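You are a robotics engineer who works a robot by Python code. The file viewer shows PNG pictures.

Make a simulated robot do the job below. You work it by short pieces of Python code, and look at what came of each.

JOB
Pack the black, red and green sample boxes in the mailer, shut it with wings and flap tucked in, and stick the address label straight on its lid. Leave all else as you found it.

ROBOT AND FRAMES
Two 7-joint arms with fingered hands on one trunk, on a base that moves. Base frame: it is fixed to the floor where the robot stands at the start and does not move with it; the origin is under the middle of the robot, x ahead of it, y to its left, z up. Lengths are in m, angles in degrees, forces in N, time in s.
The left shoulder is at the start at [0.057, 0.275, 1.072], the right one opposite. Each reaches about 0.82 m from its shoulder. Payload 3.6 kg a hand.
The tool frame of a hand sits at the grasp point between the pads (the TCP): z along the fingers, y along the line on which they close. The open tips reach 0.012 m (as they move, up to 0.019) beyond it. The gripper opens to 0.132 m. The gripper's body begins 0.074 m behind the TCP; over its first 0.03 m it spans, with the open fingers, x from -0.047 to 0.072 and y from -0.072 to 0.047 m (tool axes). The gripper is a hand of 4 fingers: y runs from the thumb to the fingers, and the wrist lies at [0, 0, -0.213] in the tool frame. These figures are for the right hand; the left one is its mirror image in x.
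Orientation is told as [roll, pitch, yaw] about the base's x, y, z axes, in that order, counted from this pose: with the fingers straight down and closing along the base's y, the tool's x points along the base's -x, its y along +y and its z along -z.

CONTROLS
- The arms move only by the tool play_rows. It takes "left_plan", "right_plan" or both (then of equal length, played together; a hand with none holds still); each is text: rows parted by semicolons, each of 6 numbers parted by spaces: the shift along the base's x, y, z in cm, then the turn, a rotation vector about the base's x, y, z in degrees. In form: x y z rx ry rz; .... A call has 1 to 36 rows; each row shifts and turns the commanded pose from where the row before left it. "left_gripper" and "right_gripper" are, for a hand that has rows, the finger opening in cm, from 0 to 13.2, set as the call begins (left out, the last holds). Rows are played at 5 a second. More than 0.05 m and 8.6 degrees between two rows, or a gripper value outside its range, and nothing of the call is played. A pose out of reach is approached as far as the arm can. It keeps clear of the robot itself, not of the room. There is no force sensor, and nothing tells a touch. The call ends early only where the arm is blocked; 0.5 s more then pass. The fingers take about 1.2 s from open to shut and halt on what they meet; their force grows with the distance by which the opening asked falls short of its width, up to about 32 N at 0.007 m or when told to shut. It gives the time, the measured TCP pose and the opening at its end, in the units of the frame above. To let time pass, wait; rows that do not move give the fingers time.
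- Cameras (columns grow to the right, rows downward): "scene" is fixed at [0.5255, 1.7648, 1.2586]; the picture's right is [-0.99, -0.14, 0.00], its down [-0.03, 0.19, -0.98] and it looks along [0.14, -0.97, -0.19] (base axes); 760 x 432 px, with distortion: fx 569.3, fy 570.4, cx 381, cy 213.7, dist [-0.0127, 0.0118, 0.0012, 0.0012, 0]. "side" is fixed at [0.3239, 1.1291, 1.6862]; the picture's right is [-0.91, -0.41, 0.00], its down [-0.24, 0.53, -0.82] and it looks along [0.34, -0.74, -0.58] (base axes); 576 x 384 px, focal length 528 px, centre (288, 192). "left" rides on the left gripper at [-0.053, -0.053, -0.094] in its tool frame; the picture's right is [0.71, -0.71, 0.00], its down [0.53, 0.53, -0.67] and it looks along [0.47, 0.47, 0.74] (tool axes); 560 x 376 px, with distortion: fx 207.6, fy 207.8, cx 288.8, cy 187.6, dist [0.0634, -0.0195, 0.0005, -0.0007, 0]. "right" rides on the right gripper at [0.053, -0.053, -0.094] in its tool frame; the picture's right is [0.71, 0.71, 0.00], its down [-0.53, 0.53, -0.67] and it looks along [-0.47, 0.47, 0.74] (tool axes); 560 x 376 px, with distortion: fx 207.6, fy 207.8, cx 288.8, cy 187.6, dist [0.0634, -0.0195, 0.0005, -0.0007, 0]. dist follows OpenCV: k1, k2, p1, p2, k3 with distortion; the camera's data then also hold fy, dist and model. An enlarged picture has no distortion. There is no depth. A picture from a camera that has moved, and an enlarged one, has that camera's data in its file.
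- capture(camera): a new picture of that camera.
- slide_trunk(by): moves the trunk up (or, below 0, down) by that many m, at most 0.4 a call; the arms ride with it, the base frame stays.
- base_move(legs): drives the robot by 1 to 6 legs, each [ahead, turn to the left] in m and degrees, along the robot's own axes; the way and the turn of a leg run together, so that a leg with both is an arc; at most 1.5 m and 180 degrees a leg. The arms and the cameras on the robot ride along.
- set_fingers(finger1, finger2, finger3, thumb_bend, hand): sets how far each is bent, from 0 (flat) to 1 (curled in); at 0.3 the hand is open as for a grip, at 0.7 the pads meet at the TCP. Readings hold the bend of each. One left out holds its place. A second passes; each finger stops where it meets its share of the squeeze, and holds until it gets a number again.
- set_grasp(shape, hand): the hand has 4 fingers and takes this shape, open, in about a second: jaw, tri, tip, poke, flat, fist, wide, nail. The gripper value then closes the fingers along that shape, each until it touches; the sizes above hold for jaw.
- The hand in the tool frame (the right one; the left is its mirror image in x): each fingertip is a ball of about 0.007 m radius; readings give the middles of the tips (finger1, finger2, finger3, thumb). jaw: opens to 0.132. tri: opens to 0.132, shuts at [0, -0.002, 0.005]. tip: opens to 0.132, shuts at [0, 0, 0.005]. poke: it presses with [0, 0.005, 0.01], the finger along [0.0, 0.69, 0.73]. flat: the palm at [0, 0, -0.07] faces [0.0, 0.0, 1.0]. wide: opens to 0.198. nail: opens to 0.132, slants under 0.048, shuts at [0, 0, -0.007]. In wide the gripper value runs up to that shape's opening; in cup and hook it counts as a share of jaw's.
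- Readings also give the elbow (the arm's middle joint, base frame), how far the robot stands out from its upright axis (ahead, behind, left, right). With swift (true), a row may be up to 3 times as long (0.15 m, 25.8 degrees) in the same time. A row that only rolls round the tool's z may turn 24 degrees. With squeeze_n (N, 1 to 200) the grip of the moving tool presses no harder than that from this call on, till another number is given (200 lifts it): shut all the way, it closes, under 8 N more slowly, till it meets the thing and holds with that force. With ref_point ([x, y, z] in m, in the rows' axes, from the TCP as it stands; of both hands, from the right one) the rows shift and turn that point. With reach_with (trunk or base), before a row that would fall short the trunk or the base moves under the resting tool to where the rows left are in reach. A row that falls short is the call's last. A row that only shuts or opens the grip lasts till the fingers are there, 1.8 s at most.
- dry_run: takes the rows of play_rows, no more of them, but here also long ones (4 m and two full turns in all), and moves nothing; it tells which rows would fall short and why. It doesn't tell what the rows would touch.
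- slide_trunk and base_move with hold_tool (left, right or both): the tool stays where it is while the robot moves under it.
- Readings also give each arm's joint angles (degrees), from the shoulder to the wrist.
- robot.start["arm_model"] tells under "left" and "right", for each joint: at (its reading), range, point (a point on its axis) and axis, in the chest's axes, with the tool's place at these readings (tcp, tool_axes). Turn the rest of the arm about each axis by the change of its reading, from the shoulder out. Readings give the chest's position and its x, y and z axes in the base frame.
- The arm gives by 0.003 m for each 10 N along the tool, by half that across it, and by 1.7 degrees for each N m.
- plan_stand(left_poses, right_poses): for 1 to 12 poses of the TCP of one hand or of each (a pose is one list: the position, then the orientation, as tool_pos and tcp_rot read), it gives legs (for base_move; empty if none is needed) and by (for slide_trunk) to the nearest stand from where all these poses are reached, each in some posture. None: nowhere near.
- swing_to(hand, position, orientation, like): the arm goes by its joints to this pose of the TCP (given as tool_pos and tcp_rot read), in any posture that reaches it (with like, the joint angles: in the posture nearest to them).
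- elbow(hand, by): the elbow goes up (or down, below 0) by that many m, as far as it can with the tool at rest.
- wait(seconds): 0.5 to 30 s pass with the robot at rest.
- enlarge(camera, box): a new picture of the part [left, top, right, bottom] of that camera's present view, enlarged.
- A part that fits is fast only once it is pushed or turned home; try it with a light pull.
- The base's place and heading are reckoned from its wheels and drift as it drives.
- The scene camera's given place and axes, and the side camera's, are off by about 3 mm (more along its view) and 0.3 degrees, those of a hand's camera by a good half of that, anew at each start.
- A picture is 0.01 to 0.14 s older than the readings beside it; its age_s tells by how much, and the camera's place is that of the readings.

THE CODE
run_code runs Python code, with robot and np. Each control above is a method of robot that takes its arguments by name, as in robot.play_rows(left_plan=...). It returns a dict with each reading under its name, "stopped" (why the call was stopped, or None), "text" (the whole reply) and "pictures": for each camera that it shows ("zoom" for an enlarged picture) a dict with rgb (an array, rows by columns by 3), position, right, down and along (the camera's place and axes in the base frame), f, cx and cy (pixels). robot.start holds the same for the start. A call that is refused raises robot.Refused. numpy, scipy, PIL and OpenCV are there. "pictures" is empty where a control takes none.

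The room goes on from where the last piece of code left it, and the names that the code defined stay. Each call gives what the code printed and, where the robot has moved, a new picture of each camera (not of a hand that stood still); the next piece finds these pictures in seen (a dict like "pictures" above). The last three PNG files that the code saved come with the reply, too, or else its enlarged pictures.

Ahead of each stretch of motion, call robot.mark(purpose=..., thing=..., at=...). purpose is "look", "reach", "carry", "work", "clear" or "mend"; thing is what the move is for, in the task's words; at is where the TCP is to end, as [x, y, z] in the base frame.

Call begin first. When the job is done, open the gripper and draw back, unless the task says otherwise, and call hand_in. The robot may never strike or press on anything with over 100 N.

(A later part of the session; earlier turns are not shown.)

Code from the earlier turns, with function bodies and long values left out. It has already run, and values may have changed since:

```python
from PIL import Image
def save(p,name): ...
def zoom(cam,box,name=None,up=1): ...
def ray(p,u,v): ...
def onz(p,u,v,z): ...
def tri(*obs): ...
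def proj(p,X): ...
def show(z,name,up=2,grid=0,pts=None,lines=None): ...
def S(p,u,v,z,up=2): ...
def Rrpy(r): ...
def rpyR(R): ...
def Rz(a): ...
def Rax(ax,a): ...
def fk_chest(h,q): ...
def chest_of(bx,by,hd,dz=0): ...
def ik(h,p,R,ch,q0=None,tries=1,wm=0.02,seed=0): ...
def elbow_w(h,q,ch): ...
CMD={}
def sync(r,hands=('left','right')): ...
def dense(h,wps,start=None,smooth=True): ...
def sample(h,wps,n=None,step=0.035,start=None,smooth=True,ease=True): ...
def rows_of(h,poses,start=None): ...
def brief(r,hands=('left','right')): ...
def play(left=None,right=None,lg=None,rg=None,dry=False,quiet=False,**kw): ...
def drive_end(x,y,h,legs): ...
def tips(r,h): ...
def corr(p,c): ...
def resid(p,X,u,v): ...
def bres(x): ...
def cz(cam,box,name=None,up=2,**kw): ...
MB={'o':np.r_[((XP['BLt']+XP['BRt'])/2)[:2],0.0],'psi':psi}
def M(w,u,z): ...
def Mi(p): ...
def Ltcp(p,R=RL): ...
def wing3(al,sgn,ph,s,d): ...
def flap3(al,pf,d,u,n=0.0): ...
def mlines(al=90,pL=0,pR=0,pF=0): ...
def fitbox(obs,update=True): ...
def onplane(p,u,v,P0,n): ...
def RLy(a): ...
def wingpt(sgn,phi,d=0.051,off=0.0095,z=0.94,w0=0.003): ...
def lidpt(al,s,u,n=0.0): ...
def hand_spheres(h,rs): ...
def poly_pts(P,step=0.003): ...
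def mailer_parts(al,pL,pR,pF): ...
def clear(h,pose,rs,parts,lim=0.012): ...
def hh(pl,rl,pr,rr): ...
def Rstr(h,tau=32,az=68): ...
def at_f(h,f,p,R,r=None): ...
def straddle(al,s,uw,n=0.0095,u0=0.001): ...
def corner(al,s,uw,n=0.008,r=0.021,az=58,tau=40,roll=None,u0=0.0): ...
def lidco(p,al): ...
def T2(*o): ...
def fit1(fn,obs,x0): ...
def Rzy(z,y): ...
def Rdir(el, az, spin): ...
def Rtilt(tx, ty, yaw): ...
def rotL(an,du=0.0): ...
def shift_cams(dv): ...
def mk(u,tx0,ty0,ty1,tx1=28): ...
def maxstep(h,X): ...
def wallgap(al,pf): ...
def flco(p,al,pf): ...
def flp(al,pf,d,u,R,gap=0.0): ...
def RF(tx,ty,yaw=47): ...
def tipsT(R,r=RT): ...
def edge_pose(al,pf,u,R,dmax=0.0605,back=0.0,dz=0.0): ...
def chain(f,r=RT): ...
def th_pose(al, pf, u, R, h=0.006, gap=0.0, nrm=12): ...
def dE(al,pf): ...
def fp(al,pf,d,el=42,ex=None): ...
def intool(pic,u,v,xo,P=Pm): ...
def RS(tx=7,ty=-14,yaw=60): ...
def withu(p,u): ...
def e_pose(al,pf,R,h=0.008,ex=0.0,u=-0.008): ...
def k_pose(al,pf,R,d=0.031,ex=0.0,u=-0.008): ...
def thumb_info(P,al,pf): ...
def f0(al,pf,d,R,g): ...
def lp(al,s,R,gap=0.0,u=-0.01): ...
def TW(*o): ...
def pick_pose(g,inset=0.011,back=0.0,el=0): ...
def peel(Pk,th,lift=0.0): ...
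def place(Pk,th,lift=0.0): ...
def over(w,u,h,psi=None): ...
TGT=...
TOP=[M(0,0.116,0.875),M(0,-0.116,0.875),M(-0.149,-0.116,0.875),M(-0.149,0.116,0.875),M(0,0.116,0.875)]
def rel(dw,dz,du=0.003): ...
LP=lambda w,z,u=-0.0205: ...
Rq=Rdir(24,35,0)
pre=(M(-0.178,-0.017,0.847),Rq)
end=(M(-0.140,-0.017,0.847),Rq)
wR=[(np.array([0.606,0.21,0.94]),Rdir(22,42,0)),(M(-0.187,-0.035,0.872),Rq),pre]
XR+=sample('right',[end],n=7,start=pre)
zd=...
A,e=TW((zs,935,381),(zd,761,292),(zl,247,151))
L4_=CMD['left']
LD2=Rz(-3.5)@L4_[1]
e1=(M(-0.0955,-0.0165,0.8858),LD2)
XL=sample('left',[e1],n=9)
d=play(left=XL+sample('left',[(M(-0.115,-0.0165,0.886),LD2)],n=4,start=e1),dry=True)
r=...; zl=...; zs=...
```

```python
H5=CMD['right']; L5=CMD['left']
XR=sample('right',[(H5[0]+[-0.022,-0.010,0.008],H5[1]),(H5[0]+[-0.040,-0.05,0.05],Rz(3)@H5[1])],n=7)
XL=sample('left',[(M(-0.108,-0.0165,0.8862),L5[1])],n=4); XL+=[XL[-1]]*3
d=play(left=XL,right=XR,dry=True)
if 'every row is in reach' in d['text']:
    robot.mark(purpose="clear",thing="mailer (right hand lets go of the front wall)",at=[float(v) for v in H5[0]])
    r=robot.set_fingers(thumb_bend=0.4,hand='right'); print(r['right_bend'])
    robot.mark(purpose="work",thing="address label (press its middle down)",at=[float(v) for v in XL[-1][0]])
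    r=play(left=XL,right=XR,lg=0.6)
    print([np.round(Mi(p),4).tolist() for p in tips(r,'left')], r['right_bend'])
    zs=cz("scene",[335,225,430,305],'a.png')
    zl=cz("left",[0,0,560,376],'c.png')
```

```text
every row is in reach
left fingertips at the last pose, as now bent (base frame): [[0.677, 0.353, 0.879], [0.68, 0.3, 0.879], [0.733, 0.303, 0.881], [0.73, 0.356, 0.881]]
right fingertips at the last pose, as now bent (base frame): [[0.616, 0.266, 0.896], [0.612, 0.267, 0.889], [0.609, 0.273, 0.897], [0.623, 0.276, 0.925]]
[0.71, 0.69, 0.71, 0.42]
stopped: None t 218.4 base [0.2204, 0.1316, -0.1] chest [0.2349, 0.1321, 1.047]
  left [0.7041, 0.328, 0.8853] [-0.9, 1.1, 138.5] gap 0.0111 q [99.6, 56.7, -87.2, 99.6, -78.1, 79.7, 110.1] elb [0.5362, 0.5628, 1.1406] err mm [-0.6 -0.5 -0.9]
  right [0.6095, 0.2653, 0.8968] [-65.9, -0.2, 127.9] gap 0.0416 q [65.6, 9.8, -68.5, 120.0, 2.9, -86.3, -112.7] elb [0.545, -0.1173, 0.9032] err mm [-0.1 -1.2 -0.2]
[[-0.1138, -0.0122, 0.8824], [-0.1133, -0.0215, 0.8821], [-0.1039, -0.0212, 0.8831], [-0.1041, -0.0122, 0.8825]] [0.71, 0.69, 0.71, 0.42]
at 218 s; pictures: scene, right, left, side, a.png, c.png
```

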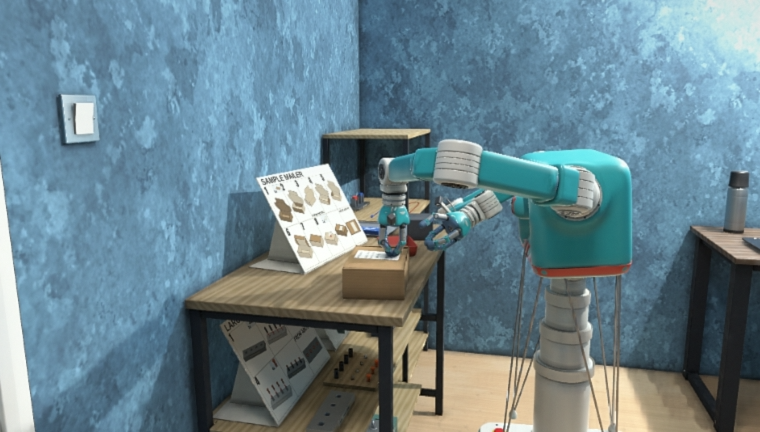

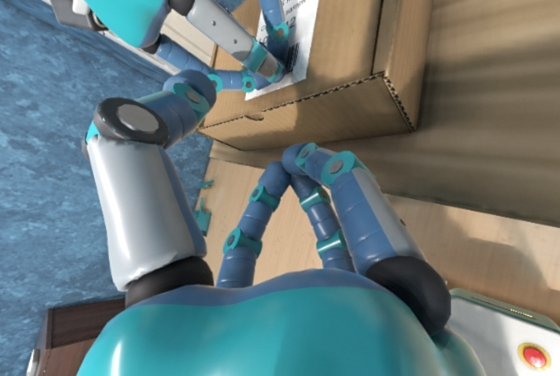

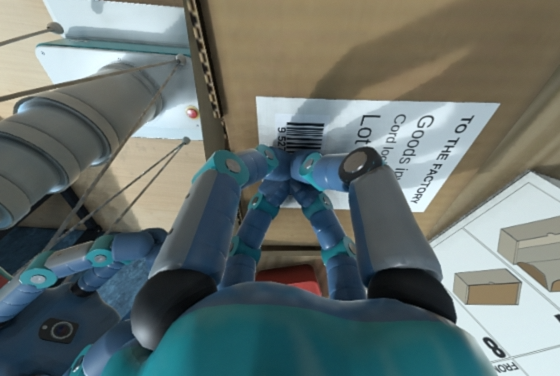

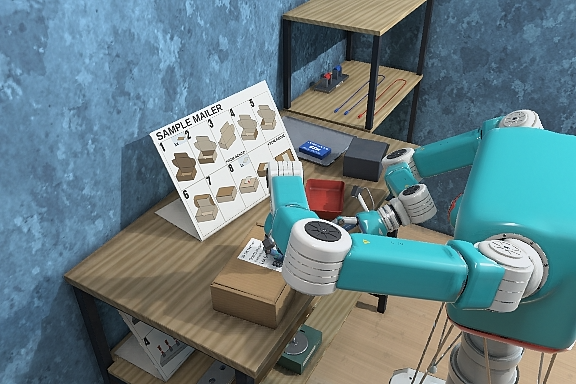

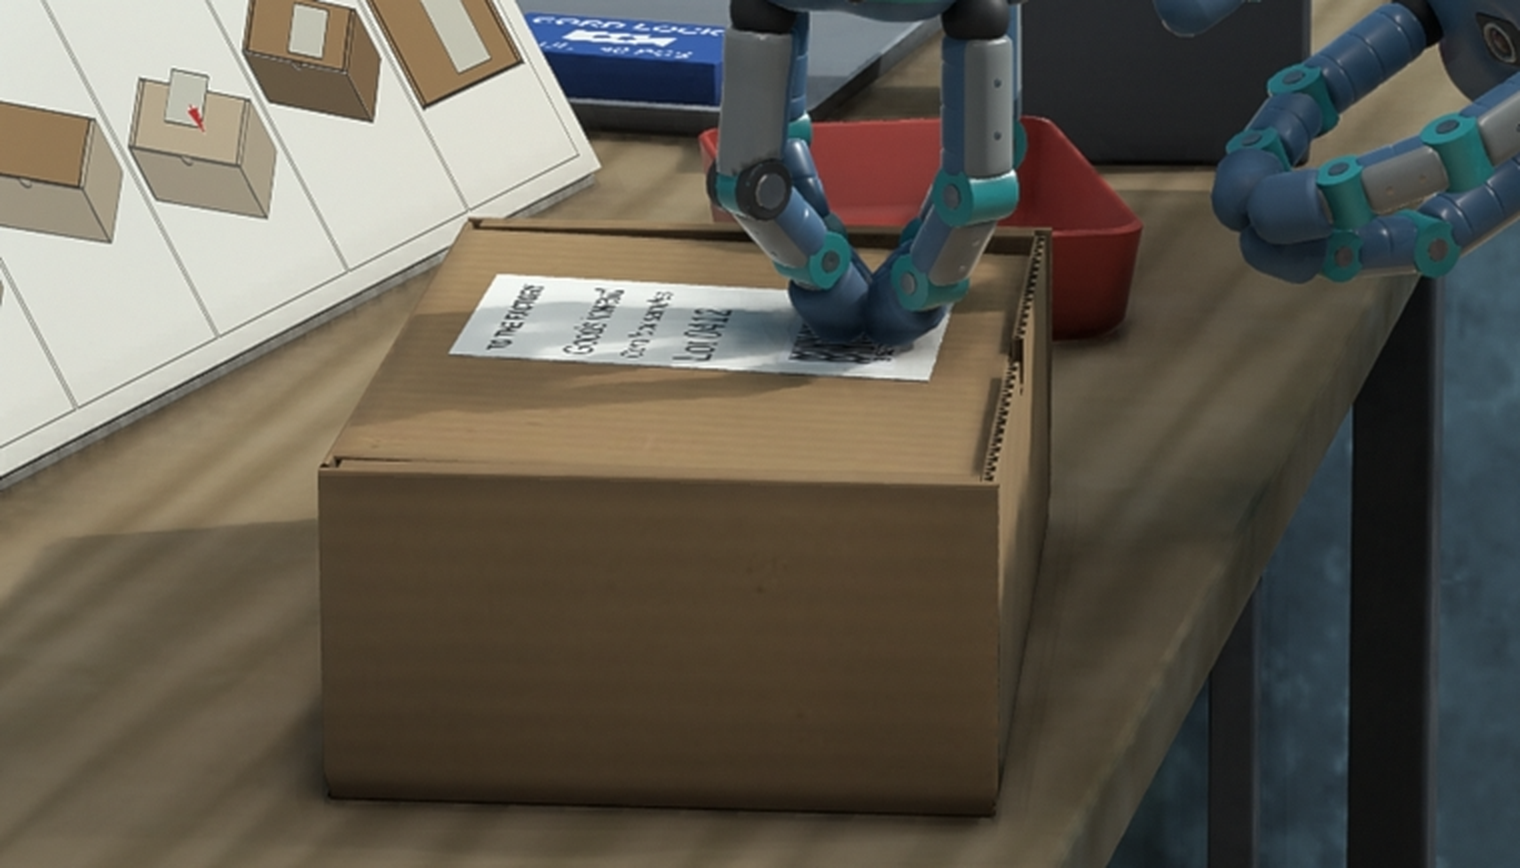

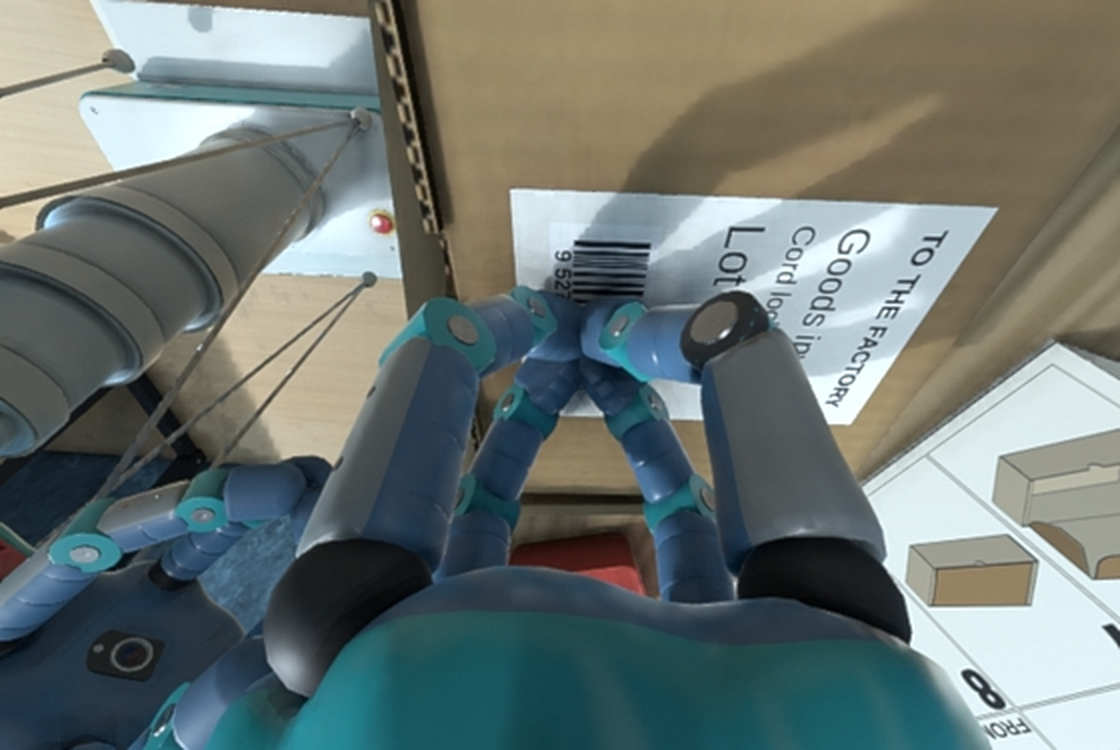

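```python
L6=CMD['left']; H6=CMD['right']
XA=[(L6[0]+[0,0,dz],L6[1]) for dz in (-0.002,-0.003,-0.003,0.004,0.014,0.028)]
endL=(np.array([0.665,0.47,1.03]),Rz(8)@Rtilt(14,0,135))
XB=sample('left',[(L6[0]+[-0.005,0.02,0.07],L6[1]),endL],n=9,start=XA[-1])
endR=(np.array([0.61,0.12,0.985]),Rdir(22,44,0))
XRB=sample('right',[(np.array([0.604,0.20,0.95]),Rdir(23,41,0)),endR],n=9)
d=play(left=XA+XB,right=[H6]*6+XRB,dry=True)
if 'every row is in reach' in d['text']:
    robot.mark(purpose="work",thing="address label (last press)",at=[float(v) for v in XA[1][0]])
    r=play(left=XA)
    robot.mark(purpose="clear",thing="mailer",at=[float(v) for v in endL[0]])
    r=play(left=XB,right=XRB,lg=13.2,rg=13.2)
    zs=cz("scene",[335,225,430,305],'a.png')
    zd=cz("side",[200,215,330,335],'b.png')
```

```text
every row is in reach
left fingertips at the last pose, as now bent (base frame): [[0.66, 0.474, 1.025], [0.662, 0.464, 1.025], [0.671, 0.465, 1.028], [0.67, 0.475, 1.027]]
right fingertips at the last pose, as now bent (base frame): [[0.617, 0.12, 0.984], [0.613, 0.121, 0.977], [0.609, 0.126, 0.985], [0.629, 0.137, 1.036]]
stopped: None t 220.2 base [0.2204, 0.1316, -0.1] chest [0.235, 0.1332, 1.0493]
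  left [0.7069, 0.3278, 0.9109] [-0.9, 1.1, 138.5] gap 0.0049 q [102.1, 57.1, -86.8, 98.3, -75.6, 81.7, 108.9] elb [0.5355, 0.5615, 1.1582] err mm [ 2.2 -0.7 -3.3]
stopped: None t 223.2 base [0.2204, 0.1316, -0.1] chest [0.2349, 0.1316, 1.048]
  left [0.6658, 0.4699, 1.0288] [-10.0, 9.7, 141.9] gap 0.1309 q [109.2, 86.8, -80.6, 112.5, -75.7, 88.9, 101.8] elb [0.4099, 0.6622, 1.1913] err mm [ 0.8 -0.1 -1.2]
  right [0.6112, 0.1223, 0.9867] [-68.2, -0.2, 134.2] gap 0.1312 q [35.1, -4.4, -23.3, 143.8, 14.2, -101.3, -172.4] elb [0.4321, -0.0935, 0.7899] err mm [1.2 2.3 1.7]
at 223 s; pictures: scene, right, left, side, a.png, b.png
```

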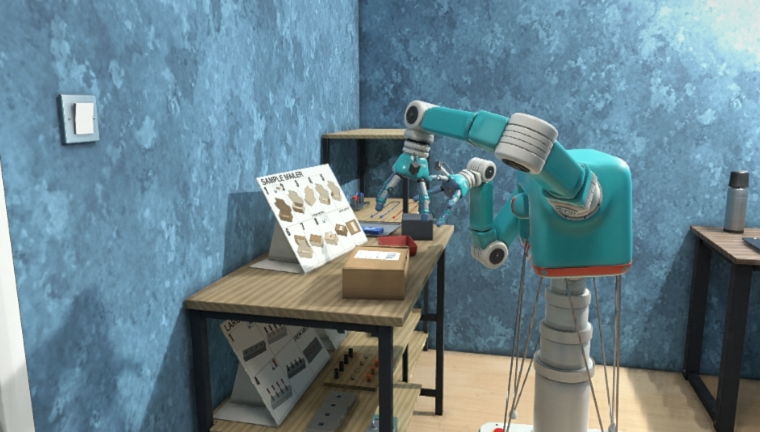

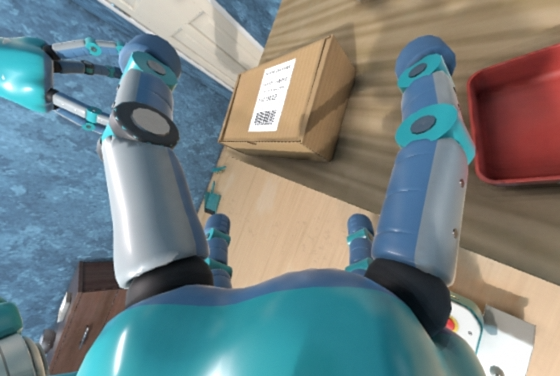

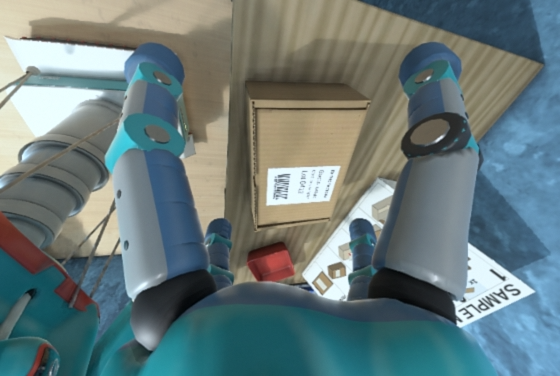

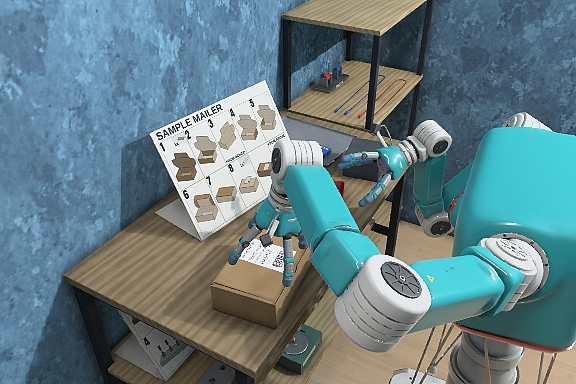

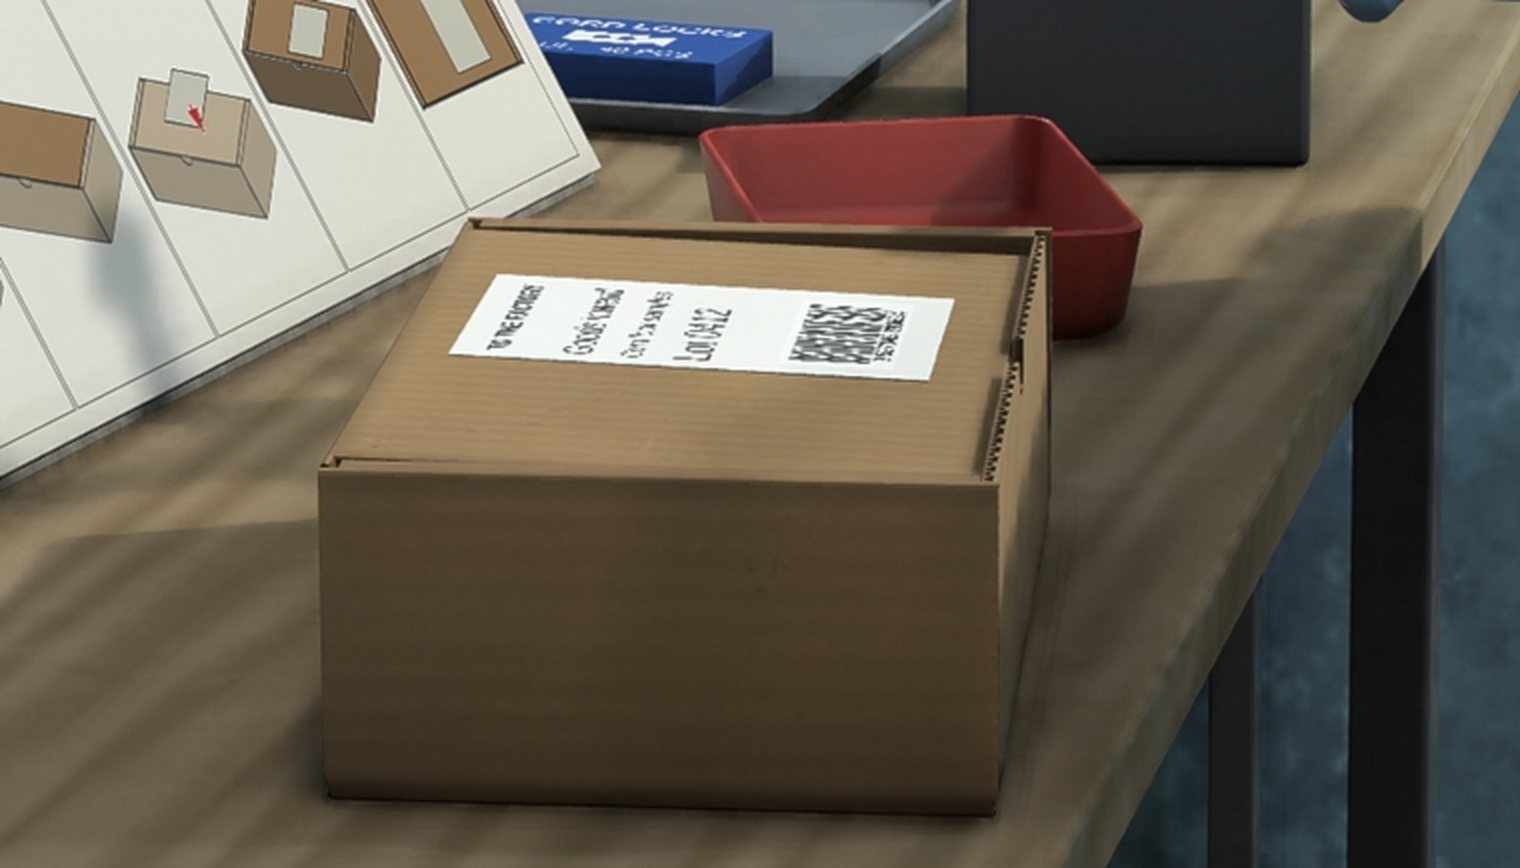

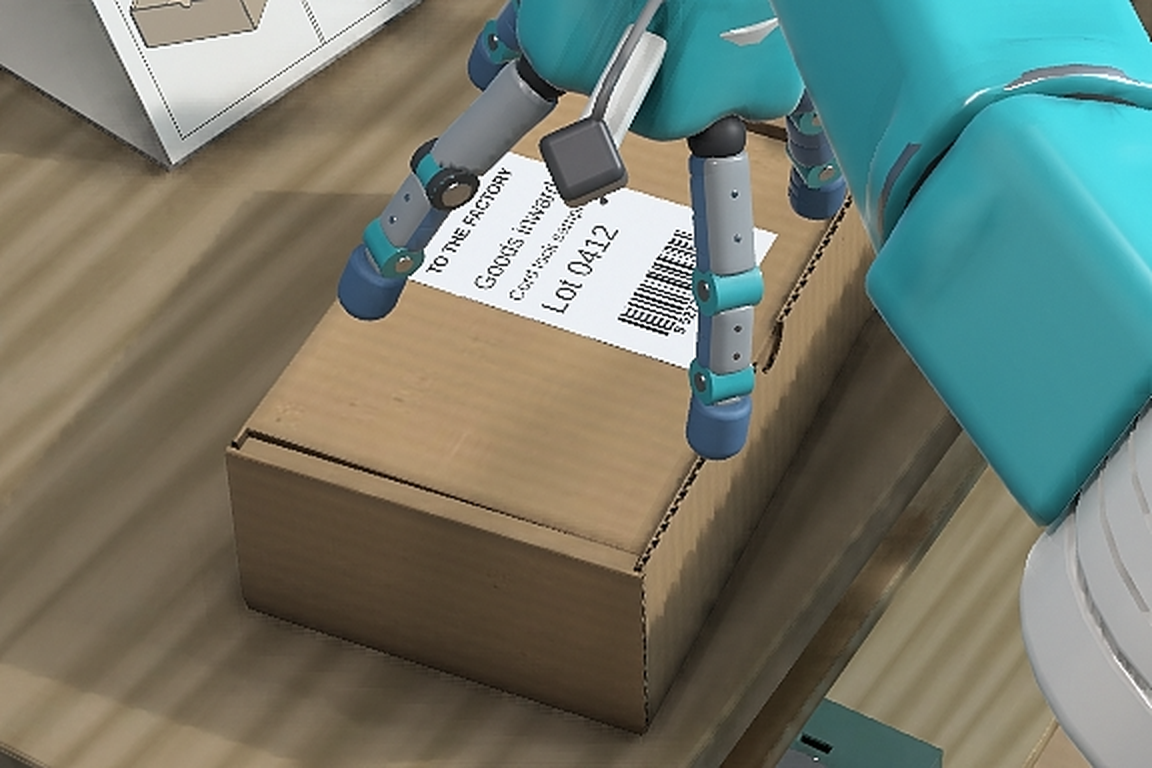

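```python
zl=cz("left",[225,70,385,240],None)
zr=cz("right",[205,20,370,175],'c.png')
import cv2
ws=np.linspace(0.02,-0.17,760); us=np.linspace(0.135,-0.135,1080)
W_,U_=np.meshgrid(ws,us,indexing='ij')
Z_=0.8762+0.03*np.clip(W_,-0.146,0)
P=(MB['o']+np.c_[W_.ravel(),U_.ravel(),Z_.ravel()]@Rz(MB['psi']).T)
q=proj(zl,P).reshape(760,1080,2).astype(np.float32)
im=cv2.remap(zl['rgb'],q[...,0],q[...,1],cv2.INTER_CUBIC); Image.fromarray(im).save('a.png')
g=im.astype(float); m=((g[...,2]>170)&(g[...,2]>0.9*g[...,0])).astype(np.uint8)
m=cv2.morphologyEx(m,cv2.MORPH_CLOSE,np.ones((31,31),np.uint8)); cs,_=cv2.findContours(m,cv2.RETR_EXTERNAL,cv2.CHAIN_APPROX_NONE)
cs=[c for c in cs if cv2.pointPolygonTest(c,(610,370),False)>0]; print('label rect (px=0.25mm)',cv2.minAreaRect(cs[0]))
s0=robot.start['pictures']['scene']['rgb']; s1=robot.capture(camera='scene')['pictures']['scene']['rgb']
Image.fromarray(np.vstack([s0[120:380,170:470],s1[120:380,170:470]])).resize((750,1300),Image.LANCZOS).save('b.png')
```

```text
label rect (px=0.25mm) ((618.7861328125, 345.3406677246094), (313.17913818359375, 466.0776062011719), 1.4688007831573486)
at 223 s; pictures: c.png, a.png, b.png
```

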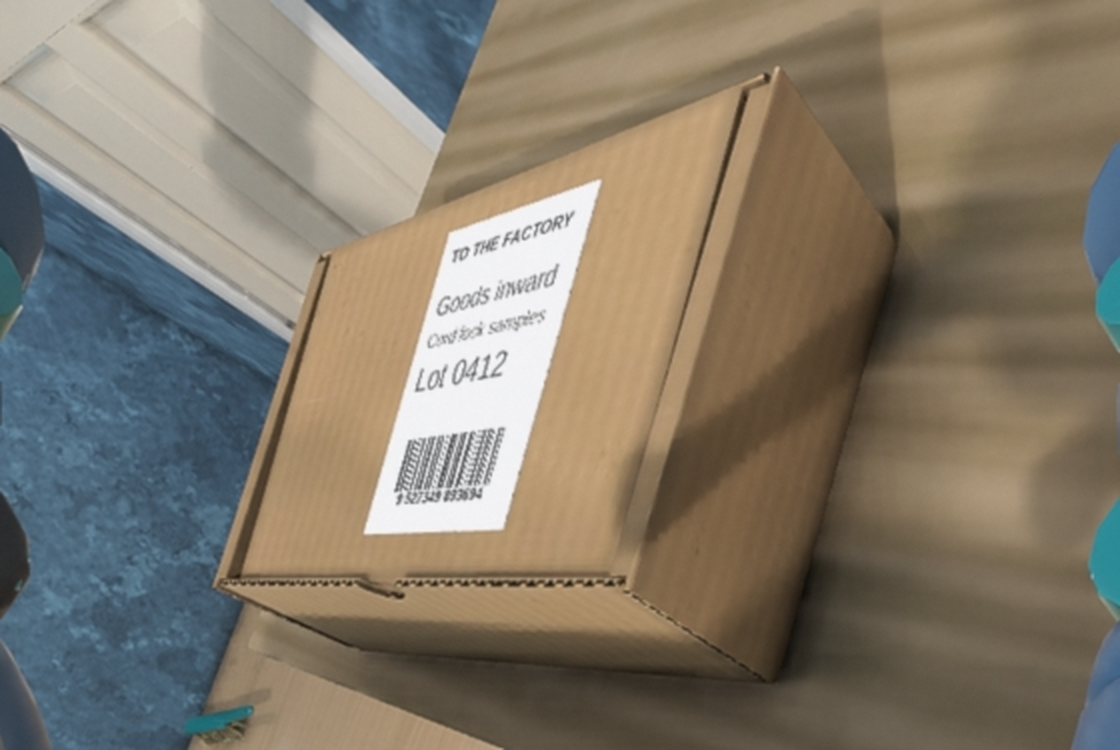

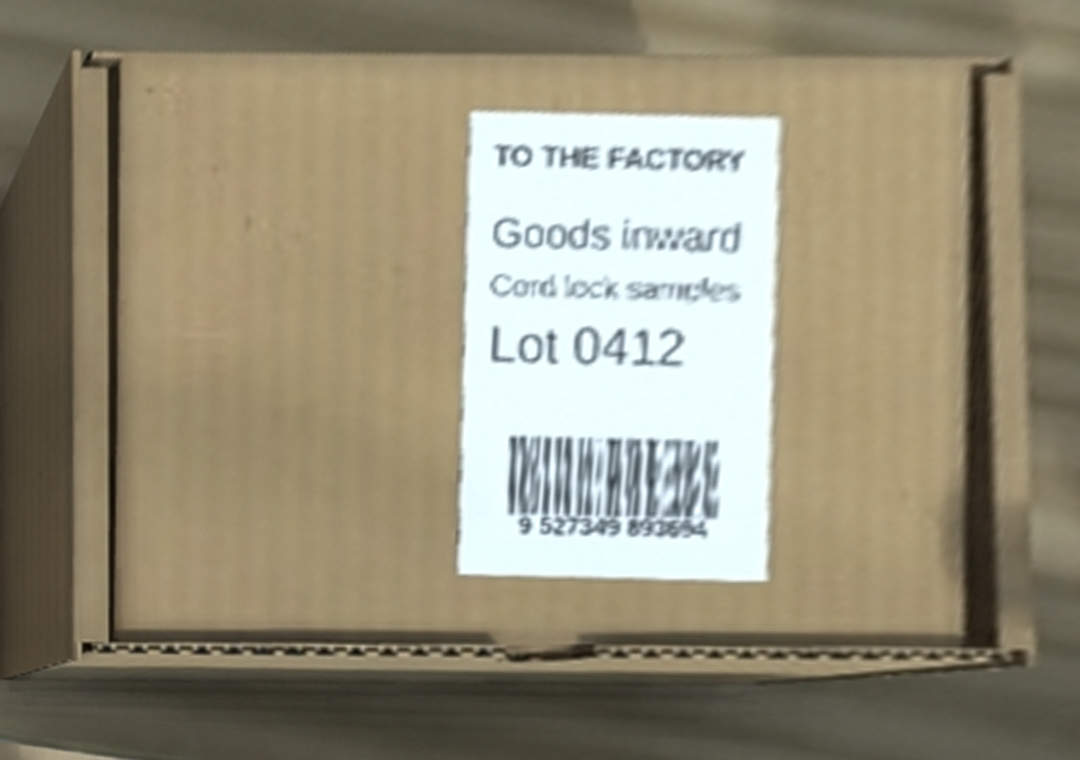

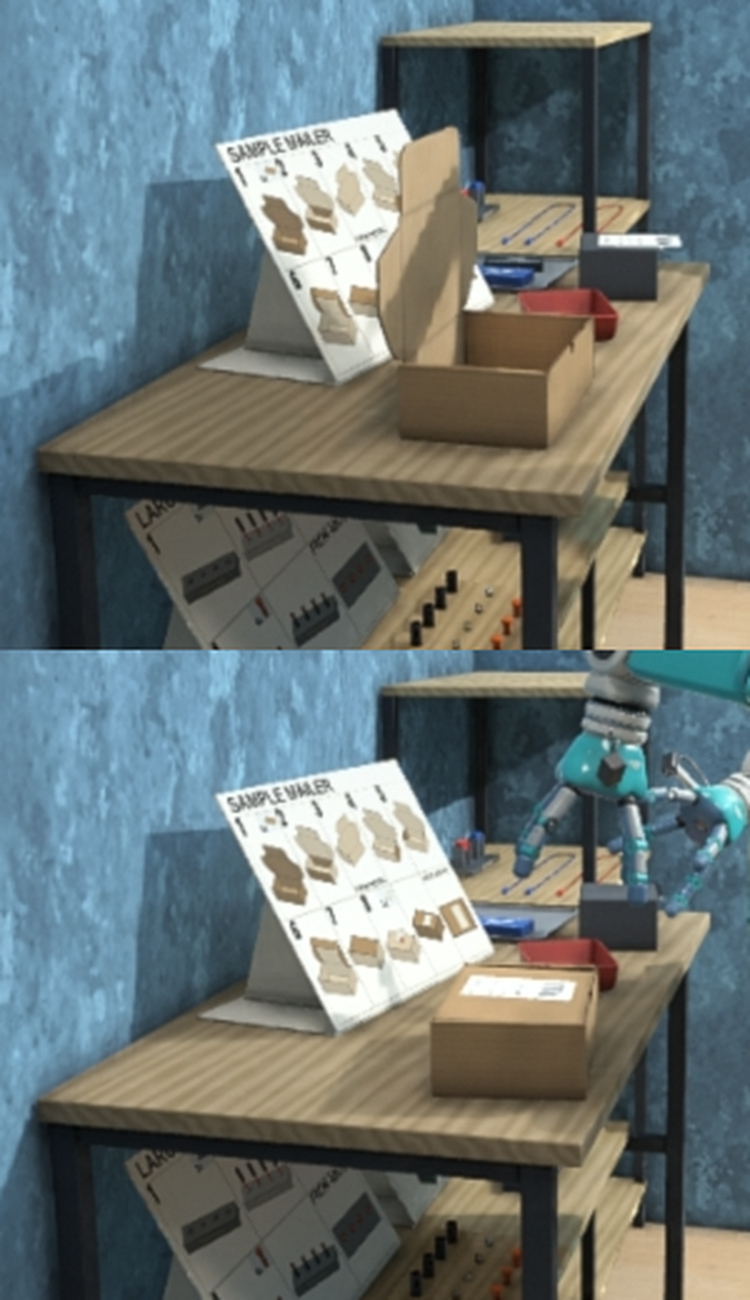

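Request:
hand_in()

```text
Handed in.
```

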